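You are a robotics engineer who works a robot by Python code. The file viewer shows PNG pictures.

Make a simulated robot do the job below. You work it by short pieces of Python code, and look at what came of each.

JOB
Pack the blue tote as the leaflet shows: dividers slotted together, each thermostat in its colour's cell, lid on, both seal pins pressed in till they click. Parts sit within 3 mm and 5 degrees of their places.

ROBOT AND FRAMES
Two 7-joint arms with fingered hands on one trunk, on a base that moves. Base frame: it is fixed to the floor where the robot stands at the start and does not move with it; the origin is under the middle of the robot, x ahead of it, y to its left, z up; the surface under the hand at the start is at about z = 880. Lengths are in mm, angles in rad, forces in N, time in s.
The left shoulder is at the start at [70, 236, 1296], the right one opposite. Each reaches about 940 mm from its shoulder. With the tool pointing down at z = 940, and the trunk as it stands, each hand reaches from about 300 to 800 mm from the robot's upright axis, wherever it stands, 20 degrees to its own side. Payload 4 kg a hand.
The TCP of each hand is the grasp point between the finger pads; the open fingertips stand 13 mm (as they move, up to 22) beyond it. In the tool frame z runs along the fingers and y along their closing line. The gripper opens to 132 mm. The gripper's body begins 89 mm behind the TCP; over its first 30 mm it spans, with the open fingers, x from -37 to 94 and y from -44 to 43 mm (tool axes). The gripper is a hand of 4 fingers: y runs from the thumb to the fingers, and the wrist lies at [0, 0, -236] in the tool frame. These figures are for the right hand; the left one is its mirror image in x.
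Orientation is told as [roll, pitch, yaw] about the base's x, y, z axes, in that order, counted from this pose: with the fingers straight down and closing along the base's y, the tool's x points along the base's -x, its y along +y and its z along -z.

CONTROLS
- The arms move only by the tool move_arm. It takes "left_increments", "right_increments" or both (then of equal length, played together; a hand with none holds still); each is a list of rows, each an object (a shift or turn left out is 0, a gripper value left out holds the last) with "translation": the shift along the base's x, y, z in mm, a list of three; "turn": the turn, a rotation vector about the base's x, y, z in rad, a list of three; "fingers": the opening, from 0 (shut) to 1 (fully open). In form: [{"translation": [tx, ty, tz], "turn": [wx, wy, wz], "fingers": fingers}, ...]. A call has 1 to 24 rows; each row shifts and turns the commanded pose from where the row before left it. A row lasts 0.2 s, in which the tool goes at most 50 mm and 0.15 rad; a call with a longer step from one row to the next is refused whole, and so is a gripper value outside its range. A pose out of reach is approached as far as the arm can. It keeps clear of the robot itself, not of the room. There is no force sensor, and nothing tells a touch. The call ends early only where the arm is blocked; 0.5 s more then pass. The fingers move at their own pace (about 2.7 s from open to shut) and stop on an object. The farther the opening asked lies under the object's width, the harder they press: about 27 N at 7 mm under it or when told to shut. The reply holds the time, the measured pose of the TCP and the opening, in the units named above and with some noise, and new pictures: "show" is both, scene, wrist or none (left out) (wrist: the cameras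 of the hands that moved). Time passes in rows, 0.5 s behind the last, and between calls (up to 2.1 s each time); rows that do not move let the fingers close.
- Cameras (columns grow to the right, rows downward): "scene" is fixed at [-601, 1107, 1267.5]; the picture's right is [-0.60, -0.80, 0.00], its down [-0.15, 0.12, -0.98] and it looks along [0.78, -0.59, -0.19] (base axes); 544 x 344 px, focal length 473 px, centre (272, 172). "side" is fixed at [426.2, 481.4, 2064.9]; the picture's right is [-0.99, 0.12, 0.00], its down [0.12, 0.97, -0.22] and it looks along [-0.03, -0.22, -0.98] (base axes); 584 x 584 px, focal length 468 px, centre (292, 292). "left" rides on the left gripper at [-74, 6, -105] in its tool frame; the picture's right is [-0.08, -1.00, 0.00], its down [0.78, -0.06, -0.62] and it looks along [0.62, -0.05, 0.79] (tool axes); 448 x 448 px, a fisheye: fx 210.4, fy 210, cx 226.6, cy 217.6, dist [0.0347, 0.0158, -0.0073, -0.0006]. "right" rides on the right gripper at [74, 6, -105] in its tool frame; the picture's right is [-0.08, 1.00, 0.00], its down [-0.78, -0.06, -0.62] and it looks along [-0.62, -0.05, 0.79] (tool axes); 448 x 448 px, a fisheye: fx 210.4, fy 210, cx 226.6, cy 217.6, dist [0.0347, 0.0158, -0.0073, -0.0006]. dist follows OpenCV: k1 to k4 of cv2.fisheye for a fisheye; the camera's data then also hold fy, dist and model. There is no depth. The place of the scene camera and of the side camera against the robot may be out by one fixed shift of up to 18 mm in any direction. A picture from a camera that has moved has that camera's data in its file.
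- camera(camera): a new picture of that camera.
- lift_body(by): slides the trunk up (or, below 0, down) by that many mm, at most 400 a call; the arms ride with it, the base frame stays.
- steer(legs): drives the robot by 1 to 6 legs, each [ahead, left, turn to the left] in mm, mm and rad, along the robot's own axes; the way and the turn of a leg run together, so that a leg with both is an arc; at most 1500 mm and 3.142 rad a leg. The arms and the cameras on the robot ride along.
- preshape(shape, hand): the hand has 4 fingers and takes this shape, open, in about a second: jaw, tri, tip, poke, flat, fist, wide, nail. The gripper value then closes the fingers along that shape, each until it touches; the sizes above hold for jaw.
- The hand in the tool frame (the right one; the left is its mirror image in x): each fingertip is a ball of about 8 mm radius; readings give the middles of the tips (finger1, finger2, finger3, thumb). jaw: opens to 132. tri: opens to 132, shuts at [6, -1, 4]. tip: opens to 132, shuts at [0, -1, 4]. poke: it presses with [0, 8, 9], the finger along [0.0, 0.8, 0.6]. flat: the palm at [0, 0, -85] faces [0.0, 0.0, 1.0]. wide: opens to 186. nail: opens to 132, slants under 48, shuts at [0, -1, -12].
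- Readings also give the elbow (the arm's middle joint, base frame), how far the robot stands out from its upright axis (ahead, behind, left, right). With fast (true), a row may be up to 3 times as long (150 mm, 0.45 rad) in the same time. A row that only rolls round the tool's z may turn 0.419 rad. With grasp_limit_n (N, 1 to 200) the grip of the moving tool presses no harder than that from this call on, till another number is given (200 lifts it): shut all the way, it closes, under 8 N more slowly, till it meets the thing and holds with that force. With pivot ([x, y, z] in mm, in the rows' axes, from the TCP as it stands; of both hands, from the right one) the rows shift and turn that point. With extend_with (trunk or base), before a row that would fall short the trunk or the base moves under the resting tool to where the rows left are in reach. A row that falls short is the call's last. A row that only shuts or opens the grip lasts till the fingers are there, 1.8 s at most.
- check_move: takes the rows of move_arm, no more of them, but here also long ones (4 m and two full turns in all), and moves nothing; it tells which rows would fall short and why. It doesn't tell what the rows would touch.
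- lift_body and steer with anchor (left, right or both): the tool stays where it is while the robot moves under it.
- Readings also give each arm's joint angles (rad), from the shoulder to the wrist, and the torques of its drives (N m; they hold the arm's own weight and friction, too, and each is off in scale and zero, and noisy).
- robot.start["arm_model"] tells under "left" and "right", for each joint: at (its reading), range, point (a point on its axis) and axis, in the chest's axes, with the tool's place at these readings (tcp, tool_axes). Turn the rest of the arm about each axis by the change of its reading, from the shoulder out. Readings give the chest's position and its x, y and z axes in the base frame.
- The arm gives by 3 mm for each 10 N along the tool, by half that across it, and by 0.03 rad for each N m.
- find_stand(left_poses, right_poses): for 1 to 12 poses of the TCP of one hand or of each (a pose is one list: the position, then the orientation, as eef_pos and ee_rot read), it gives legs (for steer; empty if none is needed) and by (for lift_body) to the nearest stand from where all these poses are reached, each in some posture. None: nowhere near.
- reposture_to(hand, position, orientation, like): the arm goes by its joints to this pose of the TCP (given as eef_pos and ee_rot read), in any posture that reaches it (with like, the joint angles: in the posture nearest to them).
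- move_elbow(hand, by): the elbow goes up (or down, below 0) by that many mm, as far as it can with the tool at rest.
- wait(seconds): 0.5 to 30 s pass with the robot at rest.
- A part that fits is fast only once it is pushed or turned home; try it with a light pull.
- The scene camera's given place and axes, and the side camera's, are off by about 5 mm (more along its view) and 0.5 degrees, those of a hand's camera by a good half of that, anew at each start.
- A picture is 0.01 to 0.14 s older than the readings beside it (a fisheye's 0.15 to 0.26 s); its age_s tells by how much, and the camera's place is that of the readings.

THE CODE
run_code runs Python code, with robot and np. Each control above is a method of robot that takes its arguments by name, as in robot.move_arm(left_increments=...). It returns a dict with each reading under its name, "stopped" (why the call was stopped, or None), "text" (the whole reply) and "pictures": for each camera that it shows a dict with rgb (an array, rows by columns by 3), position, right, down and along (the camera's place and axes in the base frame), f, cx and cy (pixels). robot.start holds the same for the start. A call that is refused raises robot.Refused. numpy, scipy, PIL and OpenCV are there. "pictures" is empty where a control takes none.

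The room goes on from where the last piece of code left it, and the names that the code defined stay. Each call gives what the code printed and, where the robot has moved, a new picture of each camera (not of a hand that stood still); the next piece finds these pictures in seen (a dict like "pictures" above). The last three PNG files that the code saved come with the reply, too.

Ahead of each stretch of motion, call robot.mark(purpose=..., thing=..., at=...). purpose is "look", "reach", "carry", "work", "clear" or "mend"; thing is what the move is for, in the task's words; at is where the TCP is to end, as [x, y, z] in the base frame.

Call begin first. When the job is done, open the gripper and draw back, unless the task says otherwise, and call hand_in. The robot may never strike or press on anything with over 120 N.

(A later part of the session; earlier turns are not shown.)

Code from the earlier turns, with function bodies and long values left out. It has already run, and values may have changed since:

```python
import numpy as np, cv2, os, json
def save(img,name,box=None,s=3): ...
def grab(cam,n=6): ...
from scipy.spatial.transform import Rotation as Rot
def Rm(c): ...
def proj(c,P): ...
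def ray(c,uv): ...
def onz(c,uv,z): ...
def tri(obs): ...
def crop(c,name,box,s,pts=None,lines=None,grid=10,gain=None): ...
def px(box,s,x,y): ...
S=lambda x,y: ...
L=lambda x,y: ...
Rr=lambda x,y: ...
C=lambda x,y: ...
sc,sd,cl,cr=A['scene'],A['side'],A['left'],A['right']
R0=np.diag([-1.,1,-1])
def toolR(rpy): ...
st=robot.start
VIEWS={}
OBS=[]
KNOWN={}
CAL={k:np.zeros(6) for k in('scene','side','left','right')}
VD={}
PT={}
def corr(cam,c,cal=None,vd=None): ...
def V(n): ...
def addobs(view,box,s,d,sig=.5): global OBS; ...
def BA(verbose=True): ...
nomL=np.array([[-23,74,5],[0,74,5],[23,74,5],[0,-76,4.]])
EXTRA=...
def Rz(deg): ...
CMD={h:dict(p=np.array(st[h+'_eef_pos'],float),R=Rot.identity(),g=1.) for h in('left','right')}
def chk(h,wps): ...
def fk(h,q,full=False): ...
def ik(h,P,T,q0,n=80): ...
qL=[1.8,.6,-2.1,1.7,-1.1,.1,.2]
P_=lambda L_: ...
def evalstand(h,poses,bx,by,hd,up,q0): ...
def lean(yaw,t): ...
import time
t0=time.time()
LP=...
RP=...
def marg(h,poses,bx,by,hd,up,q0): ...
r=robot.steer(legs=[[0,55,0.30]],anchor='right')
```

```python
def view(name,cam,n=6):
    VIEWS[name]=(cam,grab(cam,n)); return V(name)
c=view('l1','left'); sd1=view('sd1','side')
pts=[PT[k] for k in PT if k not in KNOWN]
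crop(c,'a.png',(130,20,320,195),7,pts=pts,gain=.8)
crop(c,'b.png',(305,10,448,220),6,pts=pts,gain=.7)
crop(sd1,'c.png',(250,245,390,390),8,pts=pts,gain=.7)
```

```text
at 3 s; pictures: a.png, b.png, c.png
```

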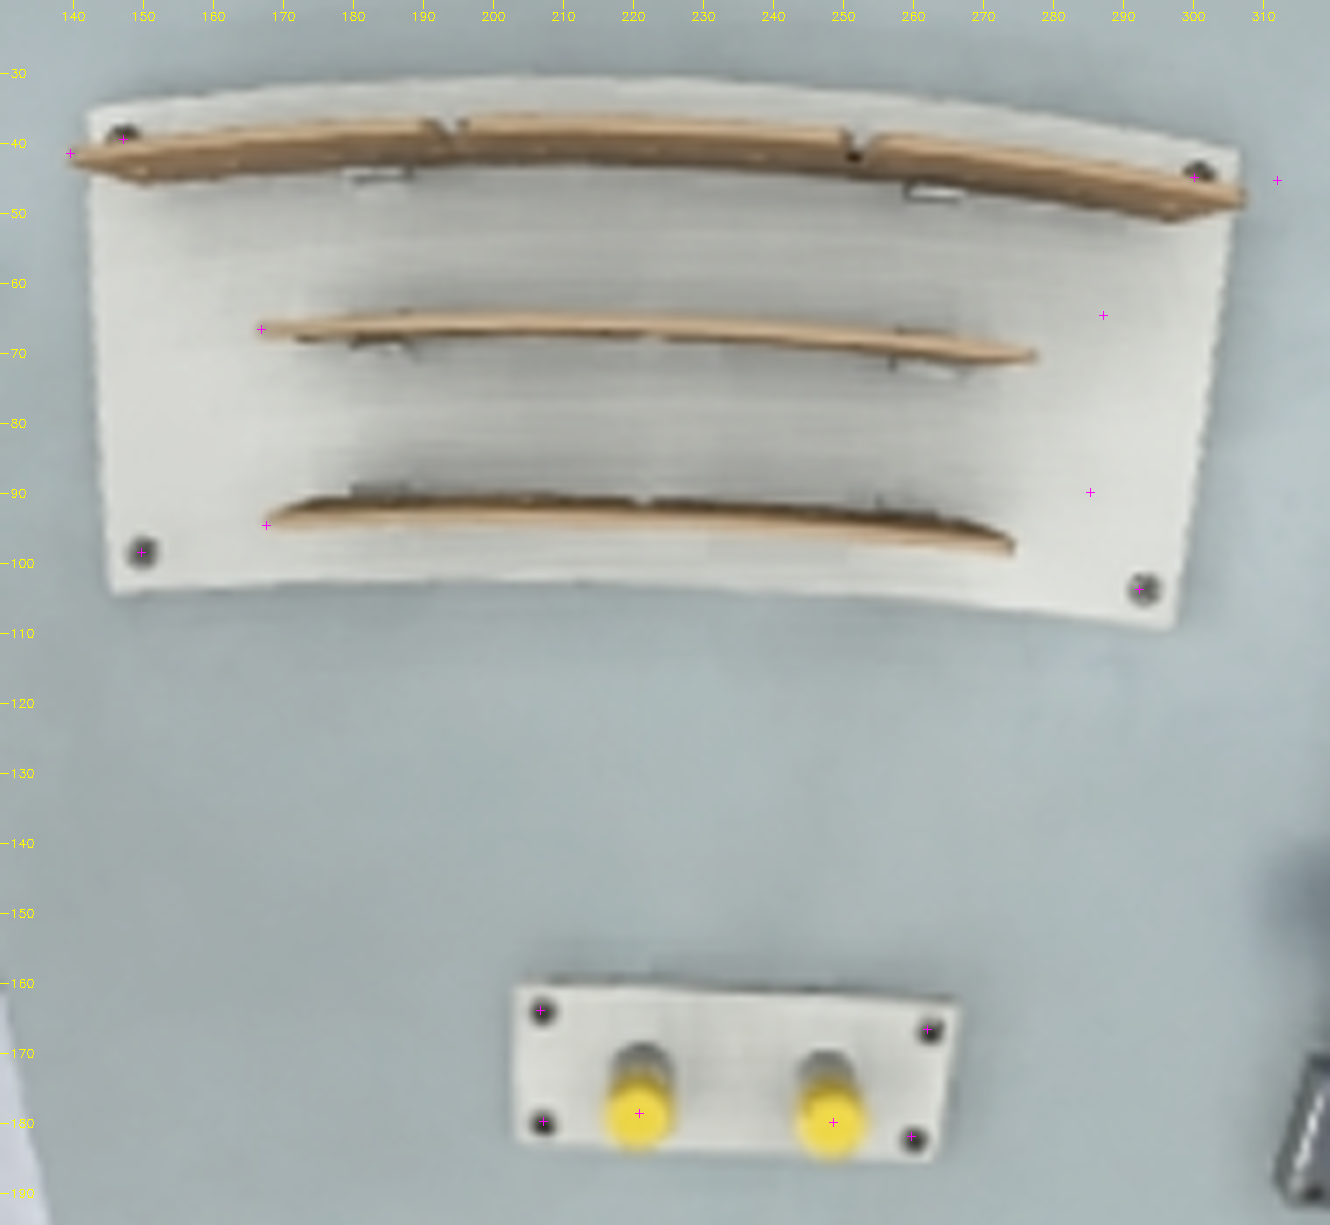

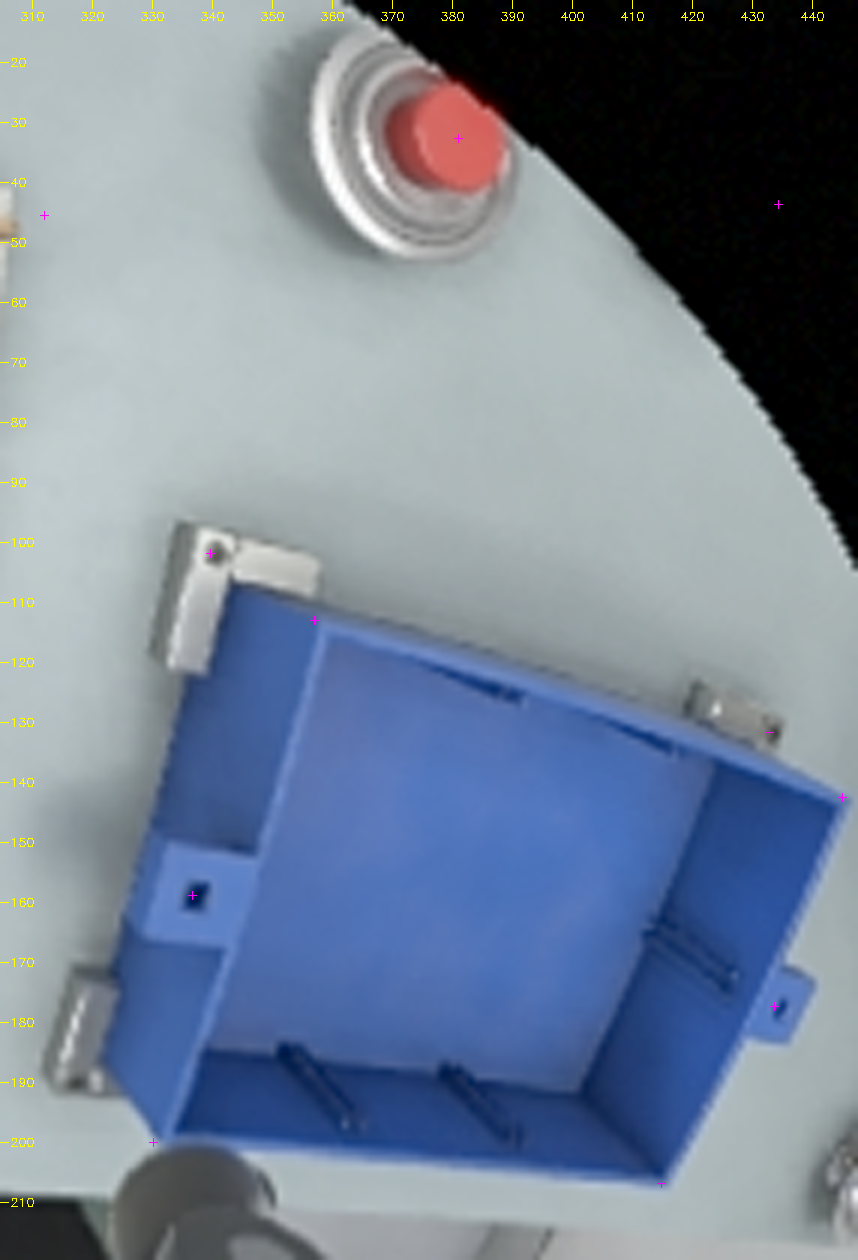

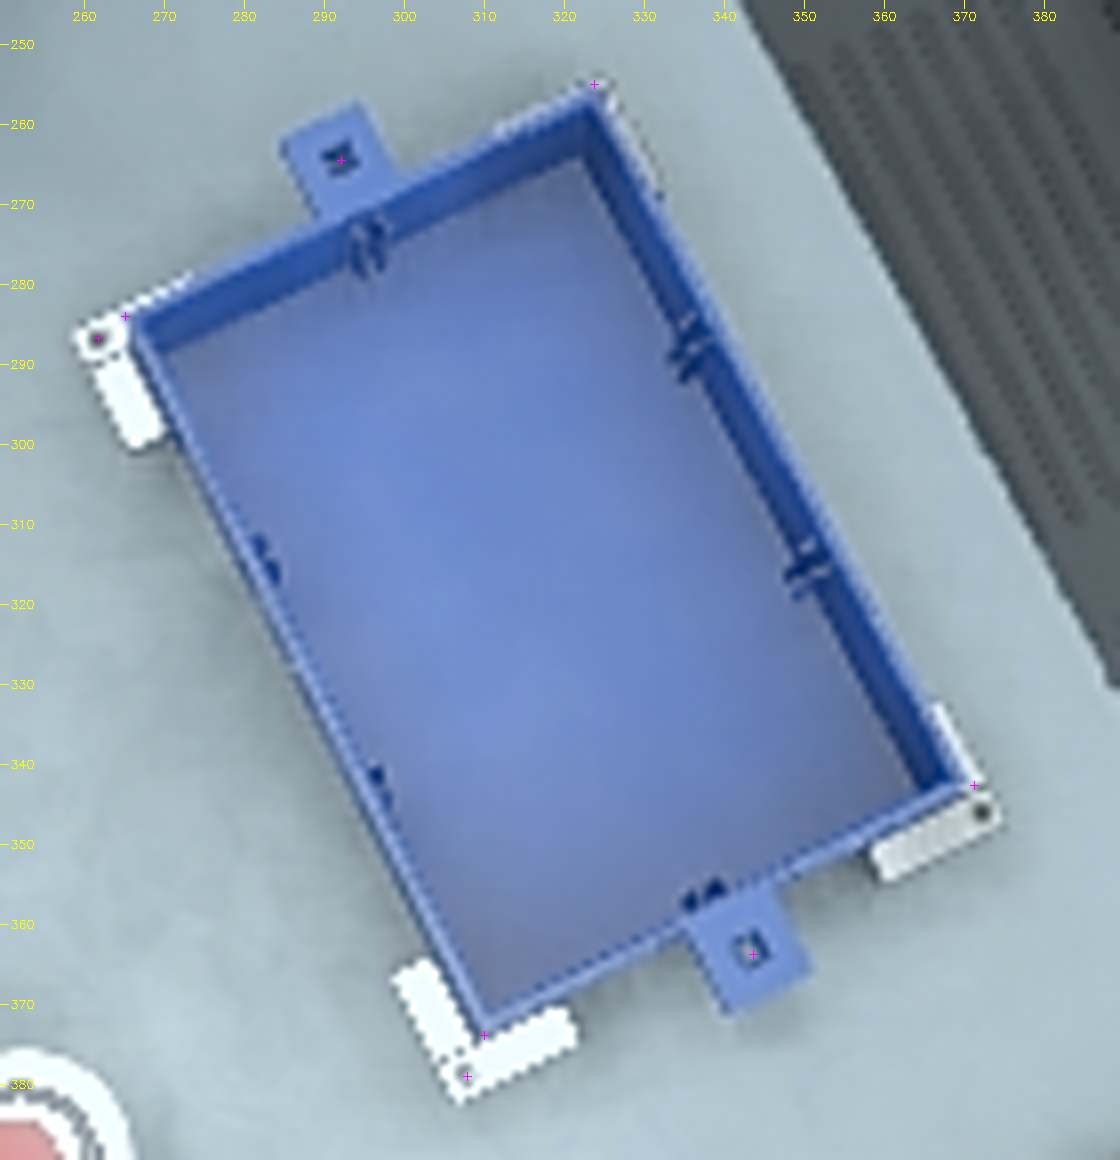

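```python
def rmobs(view,*ks):
    global OBS; OBS=[o for o in OBS if not(o[0]==view and o[1] in ks)]
rmobs('l0','longR','midR','nearR'); rmobs('sd','longR')
addobs('l1',(130,20),7,dict(longL=(70,154),longR=(1248,196),midL=(256,329),midR=(1039,356),nearL=(266,520),nearR=(1016,548),rkNL=(142,552),rkNR=(1144,589),rkFL=(124,140),rkFR=(1199,176),ppFL=(542,1012),ppFR=(931,1030),ppNL=(542,1123),ppNR=(914,1140),pinB=(639,1117),pinA=(832,1126)))
addobs('l1',(305,10),6,dict(redN=(459,137),clFL=(215,552),clFR=(772,732),toteFL=(317,617),toteFR=(848,799),toteNR=(668,1186),toteNL=(160,1143),holeL=(196,896),holeR=(780,1007),clNL=(91,1082,.8)))
addobs('sd',(250,245),8,dict(holeL=(749,949),toteFL=(482,1034),toteNL=(971,785),clFL=(465,1076),clNL=(982,811)))
for k in('longR','midR','nearR'): PT.pop(k)
EXTRA.append(lambda p:(np.array([p[k][2] for k in('longR','midL','midR','nearL','nearR')])-p['longL'][2])/.7)
BA()
def seg(a,b):
    d=PT[a]-PT[b]; return (PT[a]+PT[b])/2,round(np.linalg.norm(d),1),round(np.degrees(np.arctan2(d[1],d[0])),2)
for a,b in(('longL','longR'),('midL','midR'),('nearL','nearR'),('holeL','holeR'),('toteFL','toteFR'),('toteNL','toteNR'),('toteFL','toteNL'),('toteFR','toteNR'),('rkFL','rkFR')): print(a,*seg(a,b))
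def tochest(r,p,Q):
    M=np.array(r['chest axes']); return M@(np.array(p,float)-r['chest position']),M@Q.as_matrix()@R0
q,e,m,el=ik('left',*tochest(r,(387,661,1030),Rz(109.5)),[1.8,.6,-2.1,1.7,-1.1,.1,-1.3]); print(np.round(q,2).tolist(),e,m,el)
qa=np.array(r['left_joint angles']); M=np.array(r['chest axes'])
for s in np.linspace(0,1,9):
    P,T,pp,_=fk('left',qa+(q-qa)*s,True); print(M.T@P+r['chest position'],(M.T@T)[:,2],M.T@pp[3]+r['chest position'])
```

```text
rms 0.39431985041077605
scene [ 0.7 10.9 -4.9 -7.8  9.4  4.6] [3.4 3.6 4.1 2.7 2.5 2.3]
side [ 2.5  2.6  6.  -6.4 -0.7  5. ] [3.8 3.6 2.5 3.3 3.6 2.2]
left [ 1.4 -0.3  2.7 -0.7 -0.7 -4.5] [0.9 0.8 1.  2.7 2.1 2.2]
right [ 0.1  0.4  5.6 -1.3  1.1  0.1] [1.4 1.3 1.5 3.7 3.  2.9]
l0 [ 0.1 -0.1  0.1 -0.4  0.5  1. ]
r0 [ 0.1 -0.  -0.1  0.1 -0.2  0.1]
l1 [-0.1  0.  -0.2  0.9 -0.1 -0.6]
toteFL [378.3 441.5 946.2] +- [0.9 0.8 1.3] []
toteFR [457.9 213.5 946.7] +- [0.9 1.  1.2] []
toteNR [305.6 158.3 946.5] +- [1.1 1.3 1.2] []
toteNL [224.7 386.9 946.6] +- [1.1 1.  1.3] []
holeL [296.7 427.7 946.5] +- [1.  0.9 1.3] []
holeR [386.3 172.9 946.5] +- [1.  1.1 1.3] []
clFL [383.2 451.1 897. ] +- [1.  0.9 1.6] []
clFR [468.5 208.1 897.9] +- [1.  1.1 1.6] []
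blueL [596.8 547.2 926.5] +- [1.2 1.1 1.4] []
redN [519.9 461.3 926.5] +- [1.  0.9 1.3] []
greenL [591.5 354.3 926.7] +- [1.1 1.  1.4] []
greenR [483.8   2.9 926.6] +- [1.2 1.5 1.4] []
blueR [372.9 -66.4 926.6] +- [1.3 1.8 1.3] []
pinA [184.7 536.8 914.5] +- [1.3 1.  1.6] []
pinB [168.2 583.9 914.3] +- [1.4 1.1 1.6] []
longL [345.5 772.7 934.8] +- [1.3 1.4 1.3] []
rkFR [432.7 554.9 887.3] +- [1.1 1.  1.5] []
rkNR [337.9 521.7 887.2] +- [1.1 1.  1.4] []
rkFL [352.8 780.8 887.1] +- [1.3 1.5 1.4] []
ppFL [174.5 615.1 886.9] +- [1.5 1.2 1.7] []
ppFR [208.9 516.4 886.8] +- [1.5 1.1 2.5] []
ppNR [177.3 505.6 887. ] +- [1.4 1.1 1.7] []
rkNL [258.5 748.2 887.2] +- [1.4 1.4 1.5] []
ppNL [142.6 603.6 887.1] +- [1.5 1.2 1.8] []
longR [421.9 555.6 934.7] +- [1.2 1.1 1.4] []
midL [320.1 723.5 935.1] +- [1.3 1.3 1.4] []
midR [371.3 578.8 934.7] +- [1.2 1.1 1.4] []
nearL [282.7 709.6 935.3] +- [1.3 1.3 1.4] []
nearR [333.2 565.5 934.8] +- [1.1 1.1 1.4] []
redF [718.6 373.2 926.6] +- [1.7 1.4 1.4] []
clNL [216.4 391.6 904.2] +- [1.8 1.6 4.3] []
longL [383.7 664.1 934.8] 230.1 109.39
midL [345.7 651.1 934.9] 153.5 109.49
nearL [308.  637.5 935. ] 152.7 109.32
holeL [341.5 300.3 946.5] 270.1 109.37
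toteFL [418.1 327.5 946.4] 241.6 109.24
toteNL [265.2 272.6 946.6] 242.5 109.49
toteFL [301.5 414.2 946.4] 163.0 19.6
toteFR [381.7 185.9 946.6] 162.0 19.93
rkFL [392.8 667.9 887.2] 239.7 109.47
[2.1, 0.92, -2.31, 1.41, -1.32, 0.36, -1.12] 2.504184026216863e-14 0.14521473735309942 [273.3 495.3  99.3]
[ 263.4  610.1 1149.9] [ 0.  0. -1.] [ -25.2  572.2 1511.6]
[ 221.9  662.6 1131.3] [ 0.1 -0.1 -1. ] [ -90.8  591.7 1467.1]
[ 202.3  678.1 1083.8] [ 0.2 -0.2 -1. ] [-124.8  609.2 1405.9]
[ 214.   663.3 1027.8] [ 0.3 -0.3 -0.9] [-123.4  624.9 1344. ]
[249.5 630.6 981.9] [ 0.3 -0.4 -0.9] [ -90.5  637.7 1296.9]
[293.7 597.3 955.5] [ 0.2 -0.5 -0.9] [ -36.8  645.2 1276.4]
[334.4 582.7 950.8] [ 0.1 -0.4 -0.9] [  23.6  644.7 1287.7]
[366.7 602.4 971.8] [ 0.  -0.3 -1. ] [  76.   633.8 1329.4]
[ 387.  661. 1030.] [-0. -0. -1.] [ 108.2  610.5 1393.9]
at 3 s; pictures: none, as the robot has not moved
```

```python
for tgt,yaw in(((384,664,1090),109.5),((384,650,1100),100),((400,620,1100),100)):
    q,e,m,el=ik('left',*tochest(r,tgt,Rz(yaw)),[1.8,.6,-2.1,1.7,-1.1,.1,-1.3]); print(tgt,np.round(q,2).tolist(),round(e,1),round(m,2),el)
    zz=[]
    for s in np.linspace(0,1,17):
        P,T,pp,_=fk('left',qa+(q-qa)*s,True); P=M.T@P+r['chest position']; T=M.T@T
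        zz.append((round(P[2]),round((P+nomL@T.T)[:,2].min()-9)))
    print(zz)
```

```text
(384, 664, 1090) [2.25, 0.88, -2.39, 1.39, -1.39, 0.45, -1.16] 0.0 0.08 [264.9 486.3 134.1]
[(1150, 1136), (1146, 1127), (1133, 1107), (1112, 1081), (1087, 1049), (1060, 1017), (1034, 988), (1012, 965), (995, 949), (983, 940), (978, 938), (977, 942), (983, 953), (995, 971), (1016, 997), (1047, 1032), (1090, 1076)]
(384, 650, 1100) [2.29, 0.87, -2.4, 1.44, -1.39, 0.47, -1.28] 0.0 0.07 [261.4 484.6 142.2]
[(1150, 1136), (1146, 1127), (1133, 1107), (1113, 1081), (1088, 1049), (1061, 1017), (1037, 989), (1016, 967), (1000, 952), (990, 943), (986, 942), (986, 948), (993, 959), (1006, 978), (1027, 1005), (1058, 1040), (1100, 1086)]
(400, 620, 1100) [2.28, 0.83, -2.38, 1.48, -1.36, 0.48, -1.19] 0.0 0.1 [271.2 473.1 148.2]
[(1150, 1136), (1145, 1125), (1131, 1105), (1110, 1077), (1085, 1045), (1059, 1014), (1035, 987), (1016, 966), (1001, 952), (993, 945), (989, 945), (990, 951), (997, 963), (1009, 982), (1029, 1008), (1059, 1042), (1100, 1086)]
at 3 s; pictures: none, as the robot has not moved
```

```python
def brief(r,hs=('left',)):
    print('t',r['clock'],'stopped',r['stopped'])
    for h in hs:
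        print(h,r[h+'_eef_pos'],np.round(np.degrees(r[h+'_ee_rot']),2).tolist(),'open',r[h+'_opening'],'q',r[h+'_joint angles'],'\n  tq',r[h+'_joint torques'],'tips',r[h+'_fingertips'],'chest',r['chest position'])
q,e,m,el=ik('left',*tochest(r,(383.7,664.1,1080),Rz(109.4)),[1.8,.6,-2.1,1.7,-1.1,.1,-1.3])
robot.mark(purpose='reach',thing='long divider',at=[383.7,664.1,922])
try:
    r=robot.reposture_to(hand='left',position=[383.7,664.1,1080],orientation=[0,0,float(np.radians(109.4))],like=q.tolist()); print(r['text'])
except robot.Refused as ex: print('refused',ex)
```

```text
clock: 9.7
left_eef_pos: [383.4, 664.6, 1079.7]
left_ee_rot: [0.003, 0.003, 1.905]
left_opening: 131.7
left_shape: jaw
left_fingertips: [[-22.2, 73.3, 5.9], [-0.6, 74.8, 4.8], [23.6, 73.9, 5.5], [0.4, -76.1, 4.0]]
left_joint angles: [2.253, 0.897, -2.398, 1.426, -1.372, 0.44, -1.14]
left_joint torques: [25.66, -9.67, 12.45, -3.01, -0.25, -0.11, 0.17]
left_elbow: [94.2, 607.4, 1426.3]
right_eef_pos: [512.0, 91.1, 1098.0]
right_ee_rot: [0.002, 0.002, 0.007]
right_opening: 131.9
right_shape: jaw
right_fingertips: [[22.5, 74.4, 4.4], [-0.2, 74.2, 4.9], [-22.4, 74.1, 4.1], [0.2, -74.7, 4.0]]
right_joint angles: [2.032, 0.485, -1.831, 1.819, -1.433, 0.382, 1.602]
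right_joint torques: [17.43, 0.08, 6.88, -1.61, -0.15, -0.01, -0.13]
right_elbow: [446.3, -188.9, 1436.4]
trunk travel left (down, up): [-776.0, 164.0]
robot x, y, heading: [-7.8, 55.7, 0.303]
stands out: [643.0, 288.0, 575.0, 439.0]
chest position: [-3.1, 56.6, 1295.2]
chest axes: [[0.9544, 0.2986, -0.0038], [-0.2986, 0.9544, -0.0011], [0.0033, 0.0022, 1.0]]
at 10 s; pictures: scene, left, side
```

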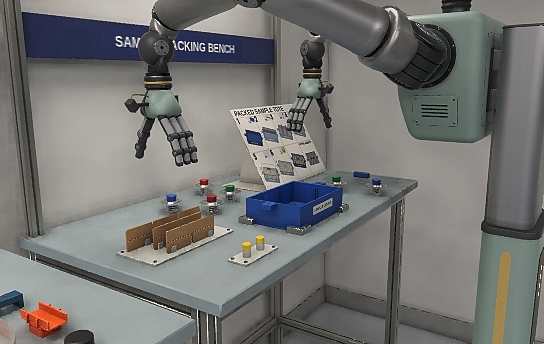

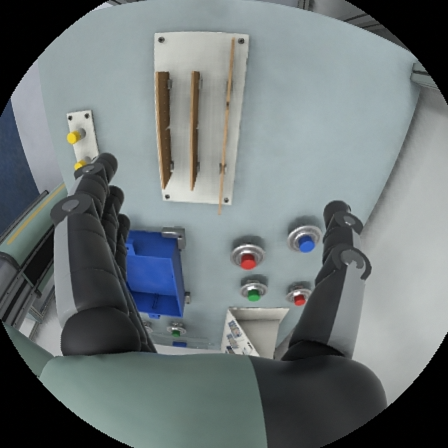

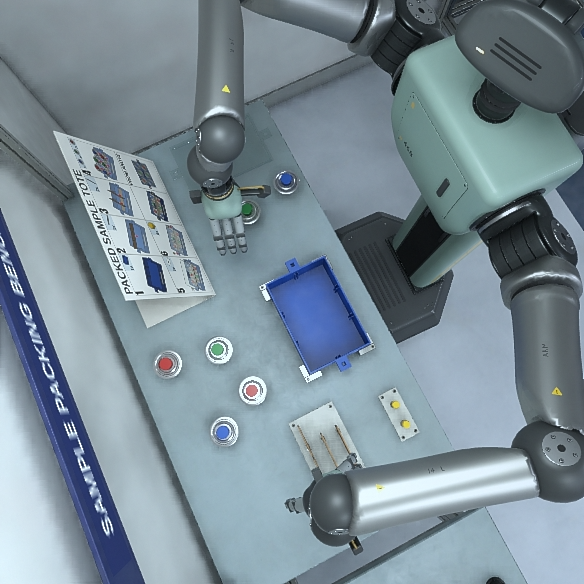

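```python
c=view('l2','left')
pts=[PT[k] for k in PT if k not in KNOWN]
crop(c,'a.png',(55,20,265,225),6,pts=pts,gain=.8)
crop(c,'b.png',(120,215,330,345),7,pts=pts,gain=.7)
```

```text
at 10 s; pictures: a.png, b.png
```

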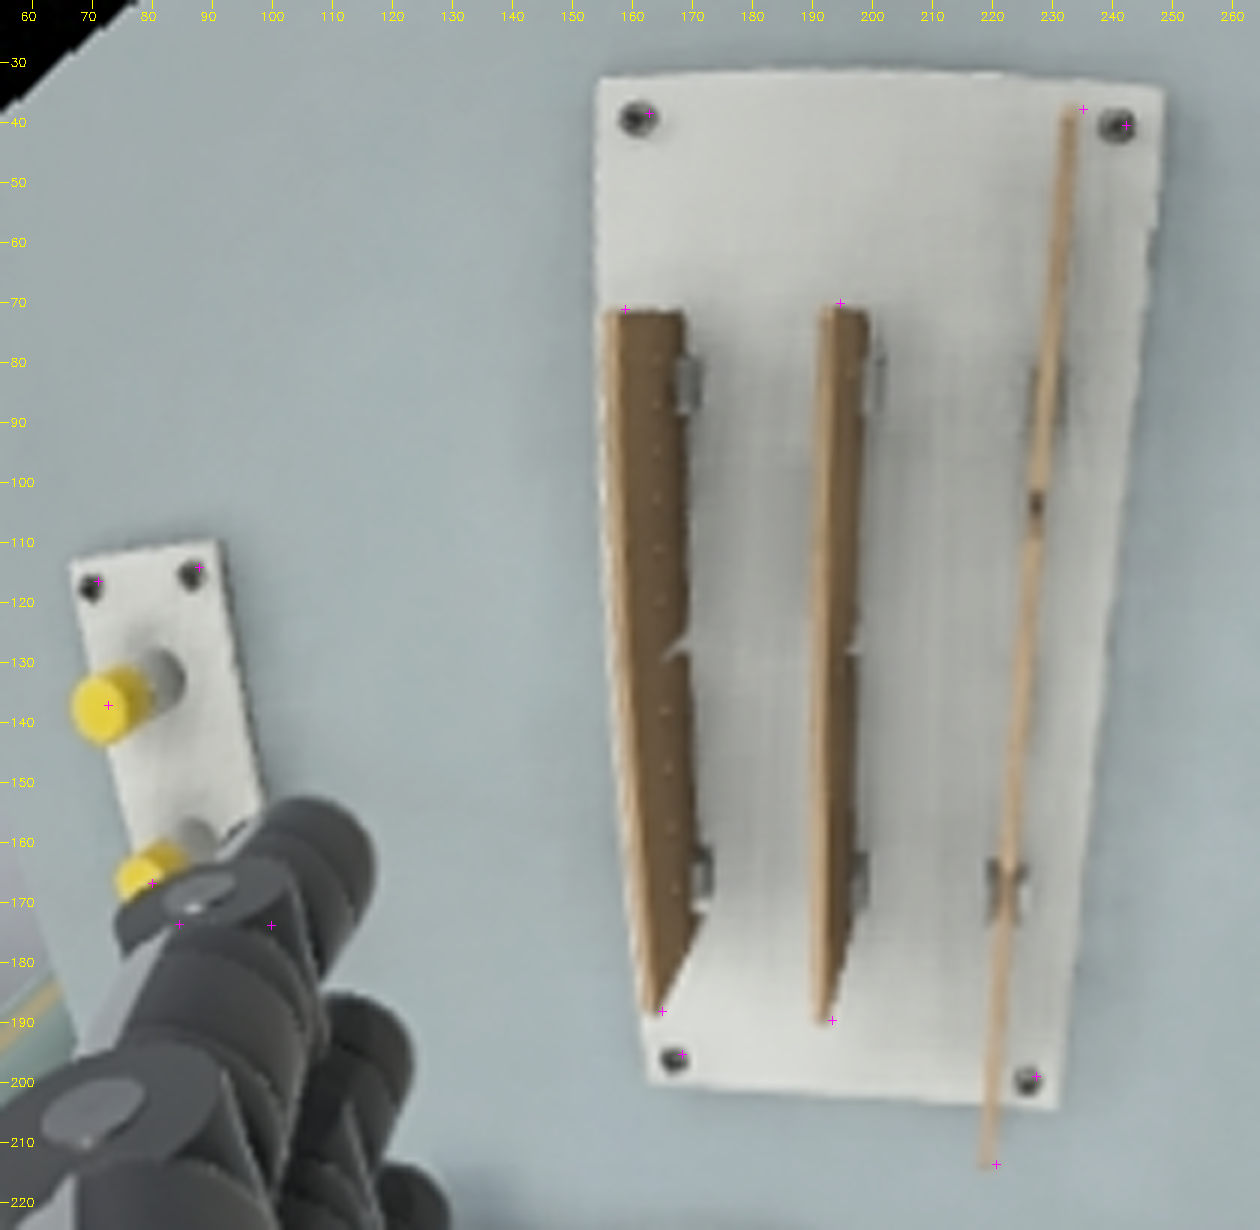

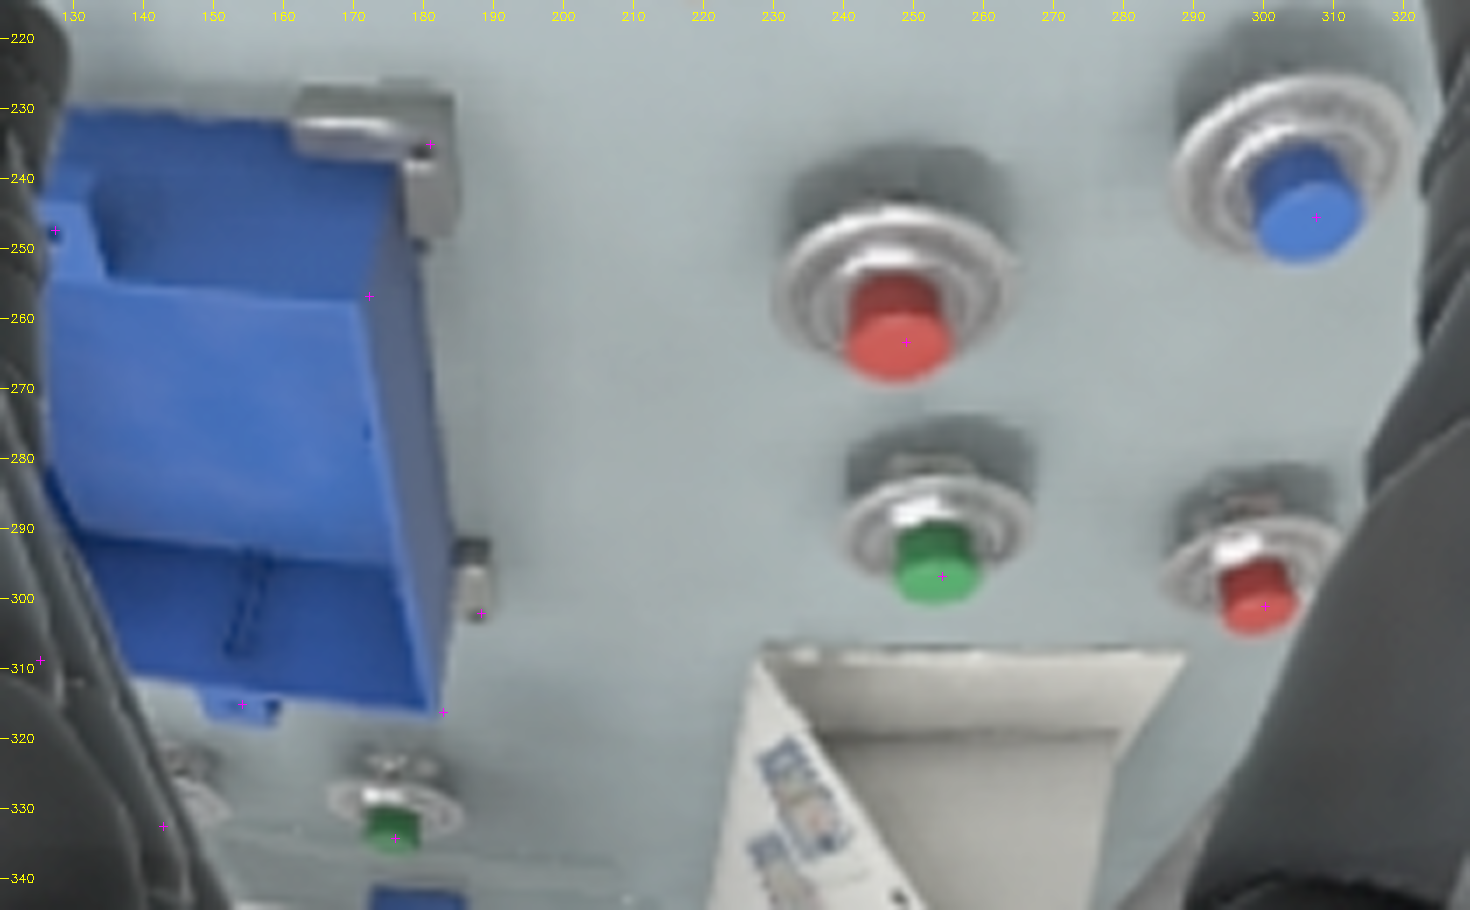

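```python
addobs('l2',(55,20),6,dict(rkNL=(638,119),rkFL=(1117,126),rkNR=(674,1059),rkFR=(1028,1081),longL=(1070,104),longR=(986,1168),midL=(828,305),midR=(822,1024),nearL=(611,310),nearR=(651,1016),ppNL=(91,587),ppFL=(191,575),pinB=(100,710)))
addobs('l2',(120,215),7,dict(clFL=(421,152),toteFL=(360,300),toteFR=(437,716),redN=(897,346),blueL=(1308,221),greenL=(937,579),redF=(1259,611),greenR=(391,840),clFR=(477,614)))
BA()
for a,b in(('longL','longR'),('midL','midR'),('nearL','nearR'),('holeL','holeR'),('toteFL','toteFR'),('toteNL','toteNR')): print(a,*seg(a,b))
def rotof(y): return Rz(y) if np.isscalar(y) else y
def sync(h,r): CMD[h]['p']=np.array(r[h+'_eef_pos'],float); CMD[h]['R']=Rot.from_euler('xyz',r[h+'_ee_rot'])
def plan(h,wps,v=38.,w=.125,n=None,g=None,blend=25.,gspan=(0,1)):
    """rows through waypoints (pos, rot or None) with rounded corners and eased ends"""
    ps=[CMD[h]['p'].copy()]; Rs=[CMD[h]['R']]
    for q in wps:
        ps.append(np.array(q[0],float)); Rs.append(Rs[-1] if len(q)<2 or q[1] is None else rotof(q[1]))
    X=[ps[0]]; A_=[np.zeros(3)]
    for i in range(1,len(ps)):
        dr=(Rs[i]*Rs[i-1].inv()).as_rotvec(); L_=max(np.linalg.norm(ps[i]-ps[i-1]),np.linalg.norm(dr)*v/w); m=max(2,int(L_))
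        for s in np.arange(1,m+1)/m:
            X.append(ps[i-1]+s*(ps[i]-ps[i-1])); A_.append((Rot.from_rotvec(s*dr)*Rs[i-1]*Rs[0].inv()).as_rotvec())
    Y=np.hstack([X,np.array(A_)*v/w]); N=len(Y); Z=Y.copy()
    if len(wps)>1:
        for i in range(N):
            k=int(min(blend,i,N-1-i)); Z[i]=Y[i-k:i+k+1].mean(0)
    d=np.diff(Z,axis=0); S_=np.r_[0,np.cumsum(np.maximum(np.linalg.norm(d[:,:3],axis=1),np.linalg.norm(d[:,3:],axis=1))+1e-9)]
    if n is None: n=max(1,int(np.ceil(S_[-1]/v+1.0)))
    n=min(n,24); wt=np.minimum(1,np.minimum(np.arange(n)+1,n-np.arange(n))*.45); s=np.cumsum(wt)/wt.sum()*S_[-1]
    rows=[]; p=ps[0]; R=Rs[0]; g0=CMD[h]['g']
    for j,si in enumerate(s):
        z=np.array([np.interp(si,S_,Z[:,k]) for k in range(6)]); Q=Rot.from_rotvec(z[3:]*w/v)*Rs[0]
        row=dict(translation=(z[:3]-p).tolist(),turn=(Q*R.inv()).as_rotvec().tolist()); p=z[:3]; R=Q
        if g is not None and (j+1)/n>gspan[0]: row['fingers']=float(g)
        rows.append(row)
    return rows
def adv(h,rows):
    for row in rows:
        CMD[h]['p']=CMD[h]['p']+np.array(row.get('translation',[0,0,0])); CMD[h]['R']=Rot.from_rotvec(row.get('turn',[0,0,0]))*CMD[h]['R']
        if 'fingers' in row: CMD[h]['g']=row['fingers']
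LAST={}
def run(check=True,quiet=False,**kw):
    hs=[h for h in('left','right') if h in kw]; rows={h:kw.pop(h) for h in hs}
    n=max(len(x) for x in rows.values())
    args={h+'_increments':rows[h]+[{}]*(n-len(rows[h])) for h in hs}
    if check and 'extend_with' not in kw:
        t=robot.check_move(**args)['text']
        if 'every row is in reach' not in t: print('NOT MOVED:',t); raise RuntimeError('reach')
    r=robot.move_arm(**args,**kw); LAST['r']=r
    for h in hs:
        adv(h,rows[h]); e=np.array(r[h+'_eef_pos'])-CMD[h]['p']; er=(Rot.from_euler('xyz',r[h+'_ee_rot'])*CMD[h]['R'].inv()).as_rotvec()
        print(h,'cmd',CMD[h]['p'],'err',e,'mrad',er*1e3,'open',r[h+'_opening'],'stopped',r['stopped'])
    if not quiet: brief(r,hs)
    if r['stopped']: print(r['text']); raise RuntimeError('stopped')
    return r
def go(h,wps,**kw):
    pk={k:kw.pop(k) for k in('v','w','n','g','blend','gspan') if k in kw}
    return run(**{h:plan(h,wps,**pk)},**kw)
CMD['left'].update(p=np.array([383.7,664.1,1080]),R=Rz(109.4)); sync('right',r)
```

```text
rms 0.405551873275127
scene [ 1.9  9.8 -2.  -8.3  8.8  4. ] [3.  3.  3.1 2.3 2.3 2.1]
side [ 2.7  3.4  7.8 -5.5 -0.8  4.1] [3.5 3.4 2.2 3.1 3.3 1.8]
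left [ 2.  -0.1  3.5 -0.5  0.3 -4.9] [0.7 0.7 0.8 1.7 1.8 1.9]
right [ 0.2  0.4  5.6 -1.2  1.5 -0.4] [1.3 1.3 1.4 3.7 3.  2.9]
l0 [ 0.1  0.1  0.3 -0.   0.8  0.9]
r0 [ 0.1  0.  -0.1  0.1 -0.2  0.2]
l1 [-0.2 -0.  -0.   0.9  0.  -0.4]
l2 [ 0.3  0.1 -0.4  0.6 -0.3 -0.1]
toteFL [378.  441.  946.6] +- [0.7 0.7 1.1] []
toteFR [457.7 213.4 947.2] +- [0.9 1.  1.1] []
toteNR [305.8 158.2 947. ] +- [1.  1.2 1. ] []
toteNL [224.9 386.3 947.2] +- [0.9 0.9 1.1] []
holeL [296.7 427.1 947. ] +- [0.8 0.8 1.2] []
holeR [386.3 172.8 947. ] +- [0.9 1.  1.1] []
clFL [383.  450.4 898.2] +- [0.7 0.7 1.4] []
clFR [468.3 208.  898.2] +- [0.9 1.  1.4] []
blueL [596.  546.5 927. ] +- [0.9 0.8 1.2] []
redN [519.3 460.8 927. ] +- [0.8 0.7 1.2] []
greenL [590.9 354.1 927.2] +- [1.  0.9 1.2] []
greenR [483.8   3.2 927. ] +- [1.2 1.5 1.2] []
blueR [373.1 -66.  927.1] +- [1.3 1.7 1.1] []
pinA [184.9 535.8 915.2] +- [1.  0.8 1.4] []
pinB [168.4 582.8 915. ] +- [0.9 0.7 1.3] []
longL [344.6 771.8 935.5] +- [0.7 0.8 1.1] []
rkFR [432.3 554.  888. ] +- [0.7 0.7 1.2] []
rkNR [337.7 520.8 888. ] +- [0.7 0.7 1.2] []
rkFL [352.5 779.6 887.8] +- [0.8 0.9 1.2] []
ppFL [174.9 613.7 887.9] +- [0.9 0.8 1.4] []
ppFR [209.  515.4 887.4] +- [1.2 0.9 2.4] []
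ppNR [177.5 504.7 887.7] +- [1.  0.9 1.5] []
rkNL [258.5 746.5 887.9] +- [0.8 0.8 1.2] []
ppNL [143.  602.3 887.8] +- [1.  0.8 1.5] []
longR [421.2 554.9 935.4] +- [0.8 0.8 1.2] []
midL [319.7 722.3 935.7] +- [0.7 0.7 1.2] []
midR [370.8 577.9 935.4] +- [0.7 0.8 1.2] []
nearL [282.2 708.5 935.9] +- [0.8 0.7 1.3] []
nearR [332.8 564.5 935.5] +- [0.7 0.8 1.2] []
redF [717.6 372.9 927.2] +- [1.5 1.2 1.3] []
clNL [216.6 390.9 904.8] +- [1.6 1.5 4.3] []
longL [382.9 663.4 935.4] 230.1 109.44
midL [345.3 650.1 935.5] 153.1 109.5
nearL [307.5 636.5 935.7] 152.7 109.39
holeL [341.5 300.  947. ] 269.6 109.42
toteFL [417.8 327.2 946.9] 241.1 109.3
toteNL [265.4 272.2 947.1] 242.0 109.53
at 10 s; pictures: none, as the robot has not moved
```

```python
robot.mark(purpose='reach',thing='long divider',at=[382.9,663.4,924])
r=go('left',[((382.9,663.4,962),109.44)],n=11,g=0.19)
c=view('l3','left')
pts=[PT[k] for k in PT if k not in KNOWN]
crop(c,'a.png',(90,0,360,330),4,pts=pts,gain=.7)
crop(grab('scene',4),'b.png',(110,120,250,270),8,gain=.7)
```

```text
left cmd [382.9 663.4 962. ] err [-1.2  0.6 -0.1] mrad [-0.6 -1.3 -4.1] open 24.7 stopped None
t 12.4 stopped None
left [381.7, 664.0, 961.9] [-0.06, 0.06, 109.21] open 24.7 q [1.972, 0.962, -2.297, 1.44, -1.206, 0.272, -1.093] 
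  tq [26.21, -6.91, 12.18, -2.2, -0.18, -0.14, 0.16] tips [[-22.6, 16.4, 5.0], [0.3, 16.2, 5.0], [23.2, 17.3, 5.9], [-0.1, -20.4, 2.1]] chest [-3.1, 56.7, 1294.7]
at 12 s; pictures: scene, left, side, a.png, b.png
```

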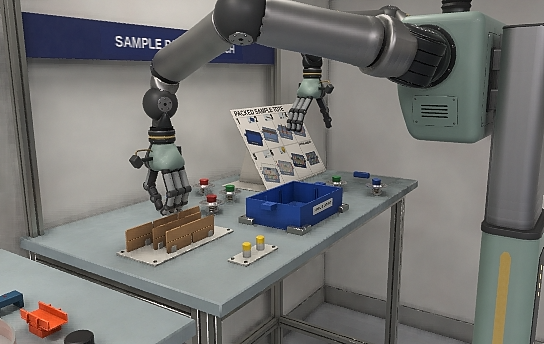

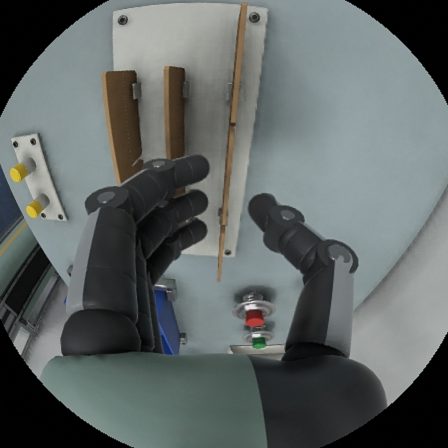

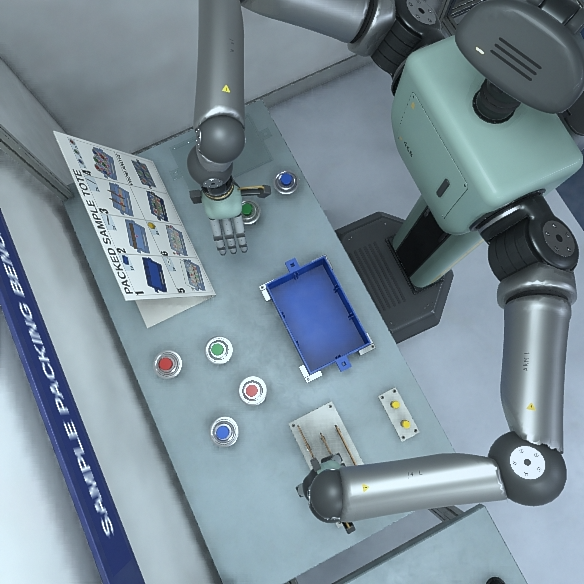

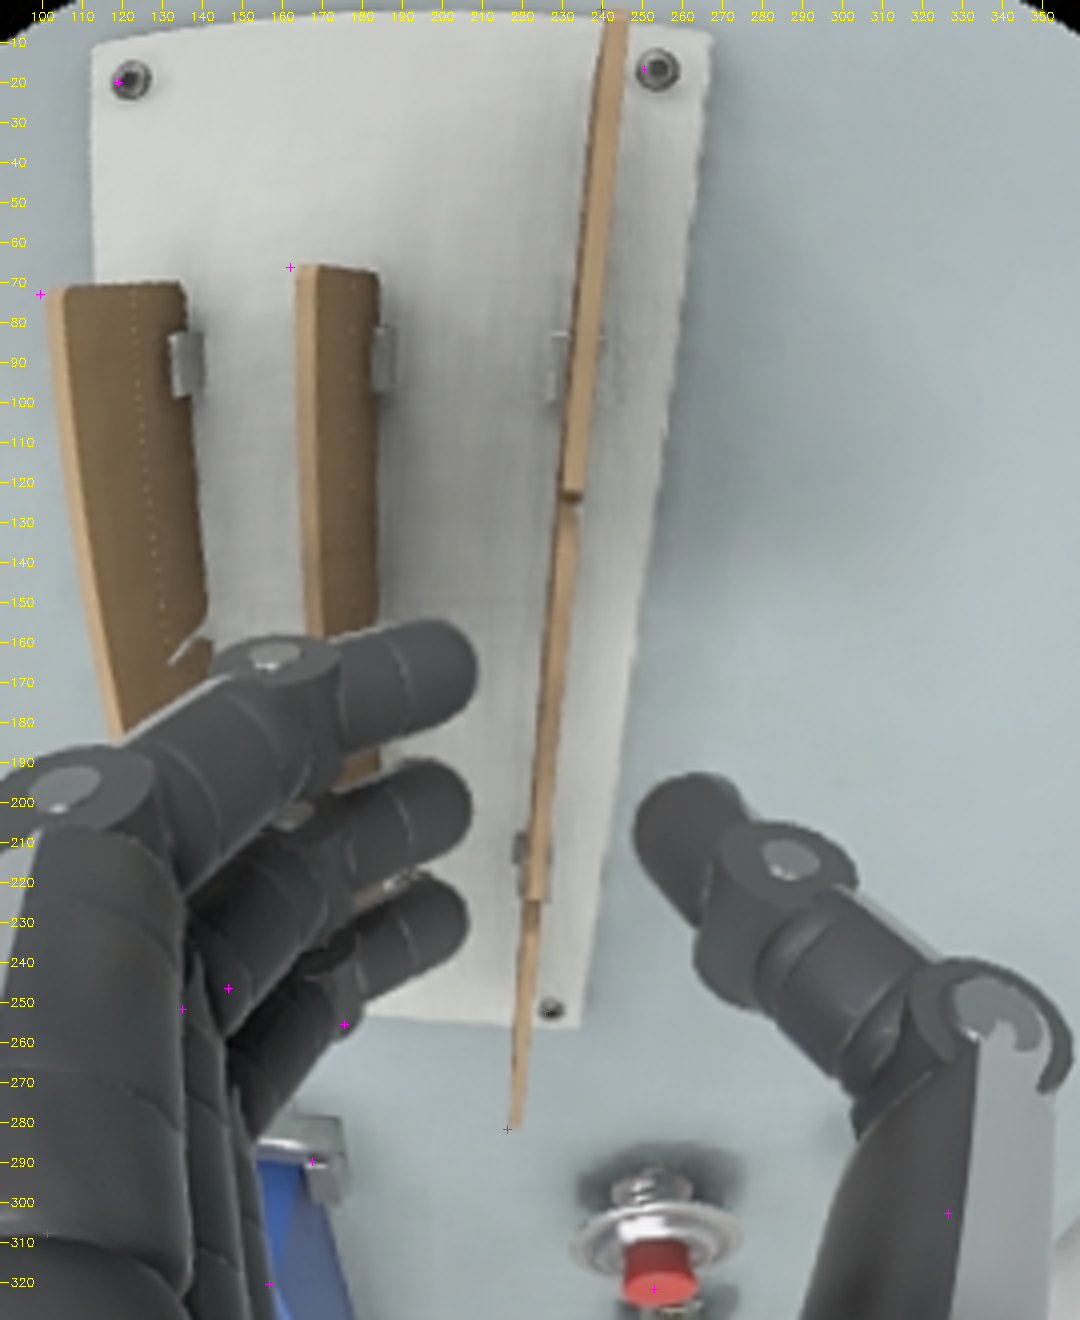

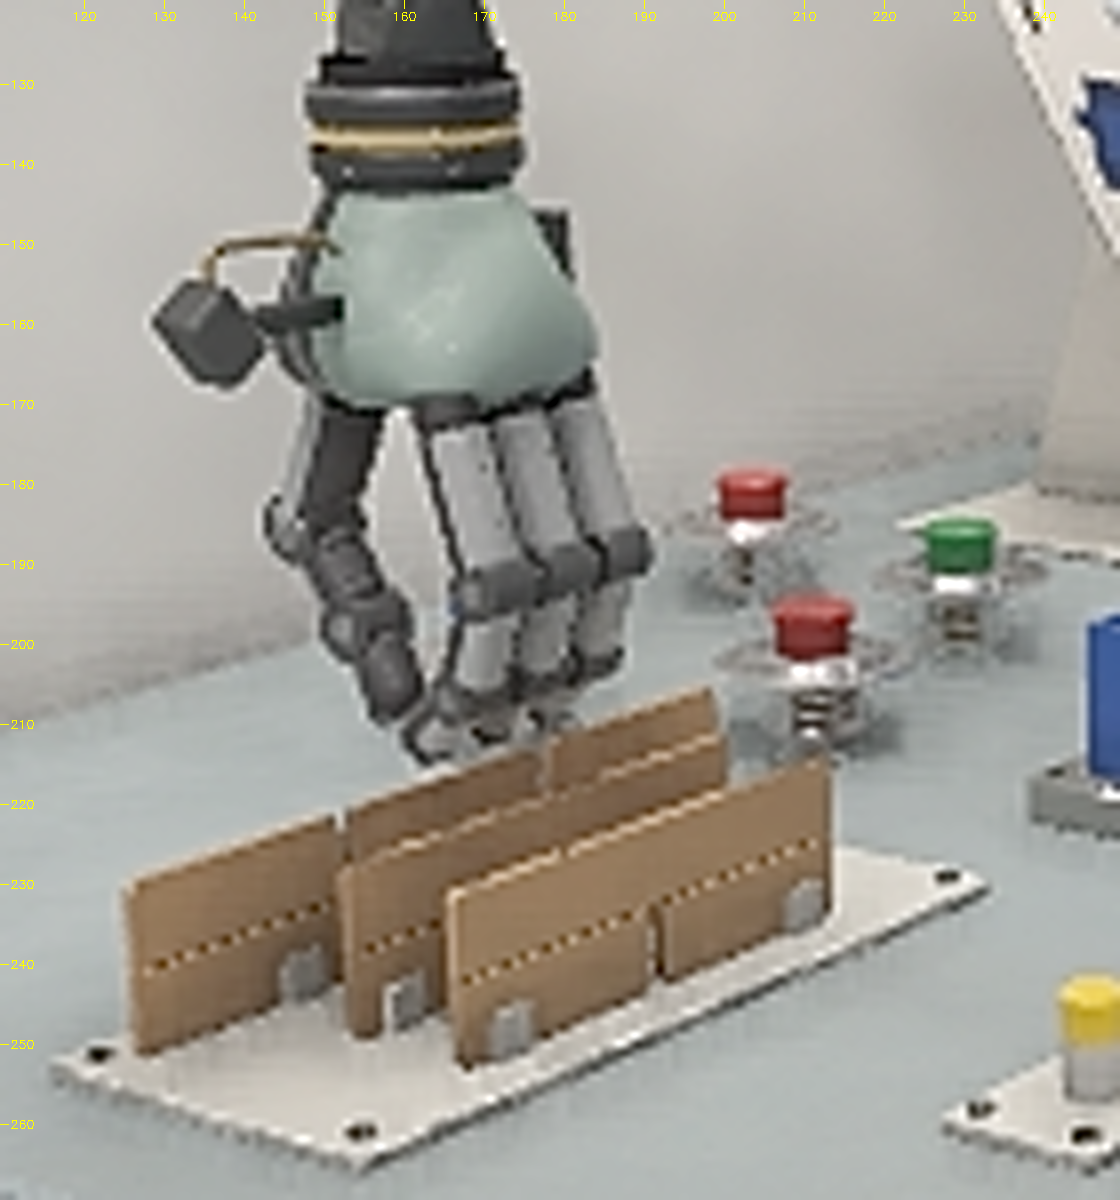

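```python
addobs('l3',(90,0),4,dict(rkNL=(131,79),rkFL=(657,69),rkFR=(551,1008),longR=(516,1128,.8),midL=(306,264,.8),nearL=(55,288,.8),redN=(660,1290),clFL=(322,1160,.8)))
crop(c,'a.png',(5,125,75,230),8,pts=pts)
BA(False); print(CAL['left'],[(k,VD[k]) for k in VD])
print([(o[1],np.round(proj(V('l3'),PT[o[1]])-o[2],1).tolist()) for o in OBS if o[0]=='l3'])
for a,b in(('longL','longR'),('midL','midR'),('nearL','nearR'),('holeL','holeR')): print(a,*seg(a,b))
# nominal camera in the tool frame
def toolcam(h,c,r):
    T=toolR(r[h+'_ee_rot']); d=dict(c); d['position']=T.T@(c['position']-r[h+'_eef_pos'])
    for k in('right','down','along'): d[k]=T.T@c[k]
    return d
tc=toolcam('left',VIEWS['l3'][1],r); print(tc['position'],tc['right']*1e3,tc['down']*1e3,tc['along']*1e3)
tc0=toolcam('left',VIEWS['l0'][1],st); print(tc0['position'],tc0['right']*1e3,tc0['down']*1e3,tc0['along']*1e3)
def onx(c,uv,x,ax=0):
    d=ray(c,uv); return c['position']+d*(x-c['position'][ax])/d[ax]
tcc=corr('left',tc)
for nm,xy,x in(('tip1',(433,665),-23),('tip2',(425,808),0),('tip3',(425,922),23),('dip1',(275,655),-32),('pip1',(65,790),-33),('thumb',(690,830),0),('thIP',(792,858),-11),('thMP',(995,1010),-12)):
    print(nm,onx(tcc,px((90,0),4,*xy),x))
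```

```text
[ 1.5 -0.2  3.3  0.4  0.1 -4.1] [('l0', array([ 0.1, -0. ,  0.3, -0.1,  0.7,  1. ])), ('r0', array([ 0.1, -0. , -0.1,  0.1, -0.2,  0.1])), ('l1', array([-0.2,  0. , -0.1,  1.1, -0.1, -0.3])), ('l2', array([ 0.9,  0.5, -0.4,  1. , -1.8,  0. ])), ('l3', array([-0.7, -0.4,  0.1, -0.4,  1.2, -0.3]))]
[('rkNL', [-0.2, -0.0]), ('rkFL', [-0.1, 0.0]), ('rkFR', [0.2, 0.3]), ('longR', [-0.1, -0.2]), ('midL', [-0.1, -0.0]), ('nearL', [-0.2, 0.3]), ('redN', [-0.1, -0.3]), ('clFL', [-0.9, 0.0])]
longL [383.4 664.  935. ] 230.5 109.42
midL [345.6 650.7 935.1] 153.3 109.46
nearL [307.8 637.2 935.2] 153.0 109.33
holeL [341.6 300.2 946.6] 269.9 109.38
[ -73.1    4.8 -104.1] [ -77.  -997.     0.5] [ 784.4  -60.9 -617.3] [615.6 -47.1 786.7]
[ -73.5    6.2 -105.4] [ -75.9 -997.1    0.2] [ 784.6  -59.8 -617. ] [615.3 -46.6 786.9]
tip1 [-23.   15.4   4.9]
tip2 [ 0.  16.3  3.6]
tip3 [23.  16.5  3.5]
dip1 [-32.   31.7 -14. ]
pip1 [-33.   42.4 -45.2]
thumb [  0.  -24.    2.5]
thIP [-11.  -32.6 -18. ]
thMP [-12.  -50.5 -44.8]
at 12 s; pictures: a.png
```

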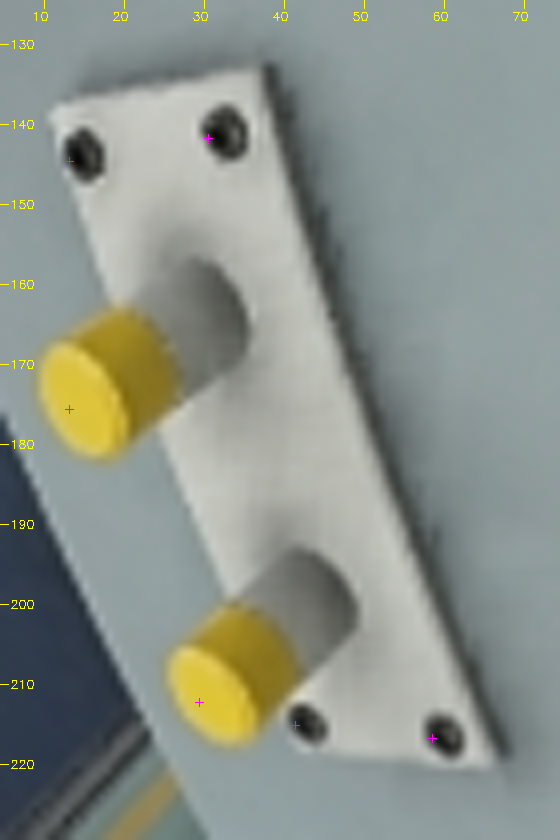

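```python
NOMC={'left':dict(position=np.array([-73.6,5.8,-105.]),right=np.array([-.0764,-.9971,0]),down=np.array([.7846,-.0601,-.6171]),along=np.array([.6153,-.0472,.7869]),f=210.4,fy=210.,cx=226.6,cy=217.6,dist=cl['dist'],model='fisheye')}
NOMC['right']=dict(NOMC['left'],position=np.array([73.6,5.8,-105.]),right=np.array([-.0764,.9971,0]),down=np.array([-.7846,-.0601,-.6171]),along=np.array([-.6153,-.0472,.7869]))
def TC(h,rgb=None):
    d=corr(h,NOMC[h]); d['rgb']=rgb; return d
def toolpose(name):
    h=VIEWS[name][0]; c=V(name); t=TC(h); T=Rm(c).T@Rm(t); return c['position']-T@t['position'],T
tcc=TC('left',c['rgb'])
for nm,xy,x in(('pad1',(479,668),-23),('pad2',(473,808),0),('pad3',(469,922),23),('thpad',(633,832),0)): print(nm,onx(tcc,px((90,0),4,*xy),x))
for n in('l0','l1','l2','l3'):
    p,T=toolpose(n); print(n,p,Rot.from_matrix(T@R0).as_euler('xyz',degrees=True))
p,T=toolpose('l3'); print([T.T@(PT[k]-p) for k in('longL','longR','midL','midR')])
crop(tcc,'a.png',(160,140,300,250),9,pts=r['left_fingertips'],lines=[((-40,0,4),(40,0,4))],gain=.5)
```

```text
pad1 [-23.   10.1   5.1]
pad2 [ 0.  10.1  4.3]
pad3 [23.  10.2  4. ]
thpad [  0.  -14.2   0.8]
l0 [ 430.4  452.9 1147.8] [-0.  0.  0.]
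l1 [ 268.3  614.4 1147.8] [-0.2  0.2 17.4]
l2 [ 384.3  665.8 1079.8] [  0.1   0.2 109.2]
l3 [382.  663.3 961.1] [  0.    0.1 109.2]
[array([-115.4,   -1.1,   25.9]), array([115.1,  -1.9,  26.3]), array([-76.8,  38.8,  25.8]), array([76.6, 38.2, 26.3])]
at 12 s; pictures: a.png
```

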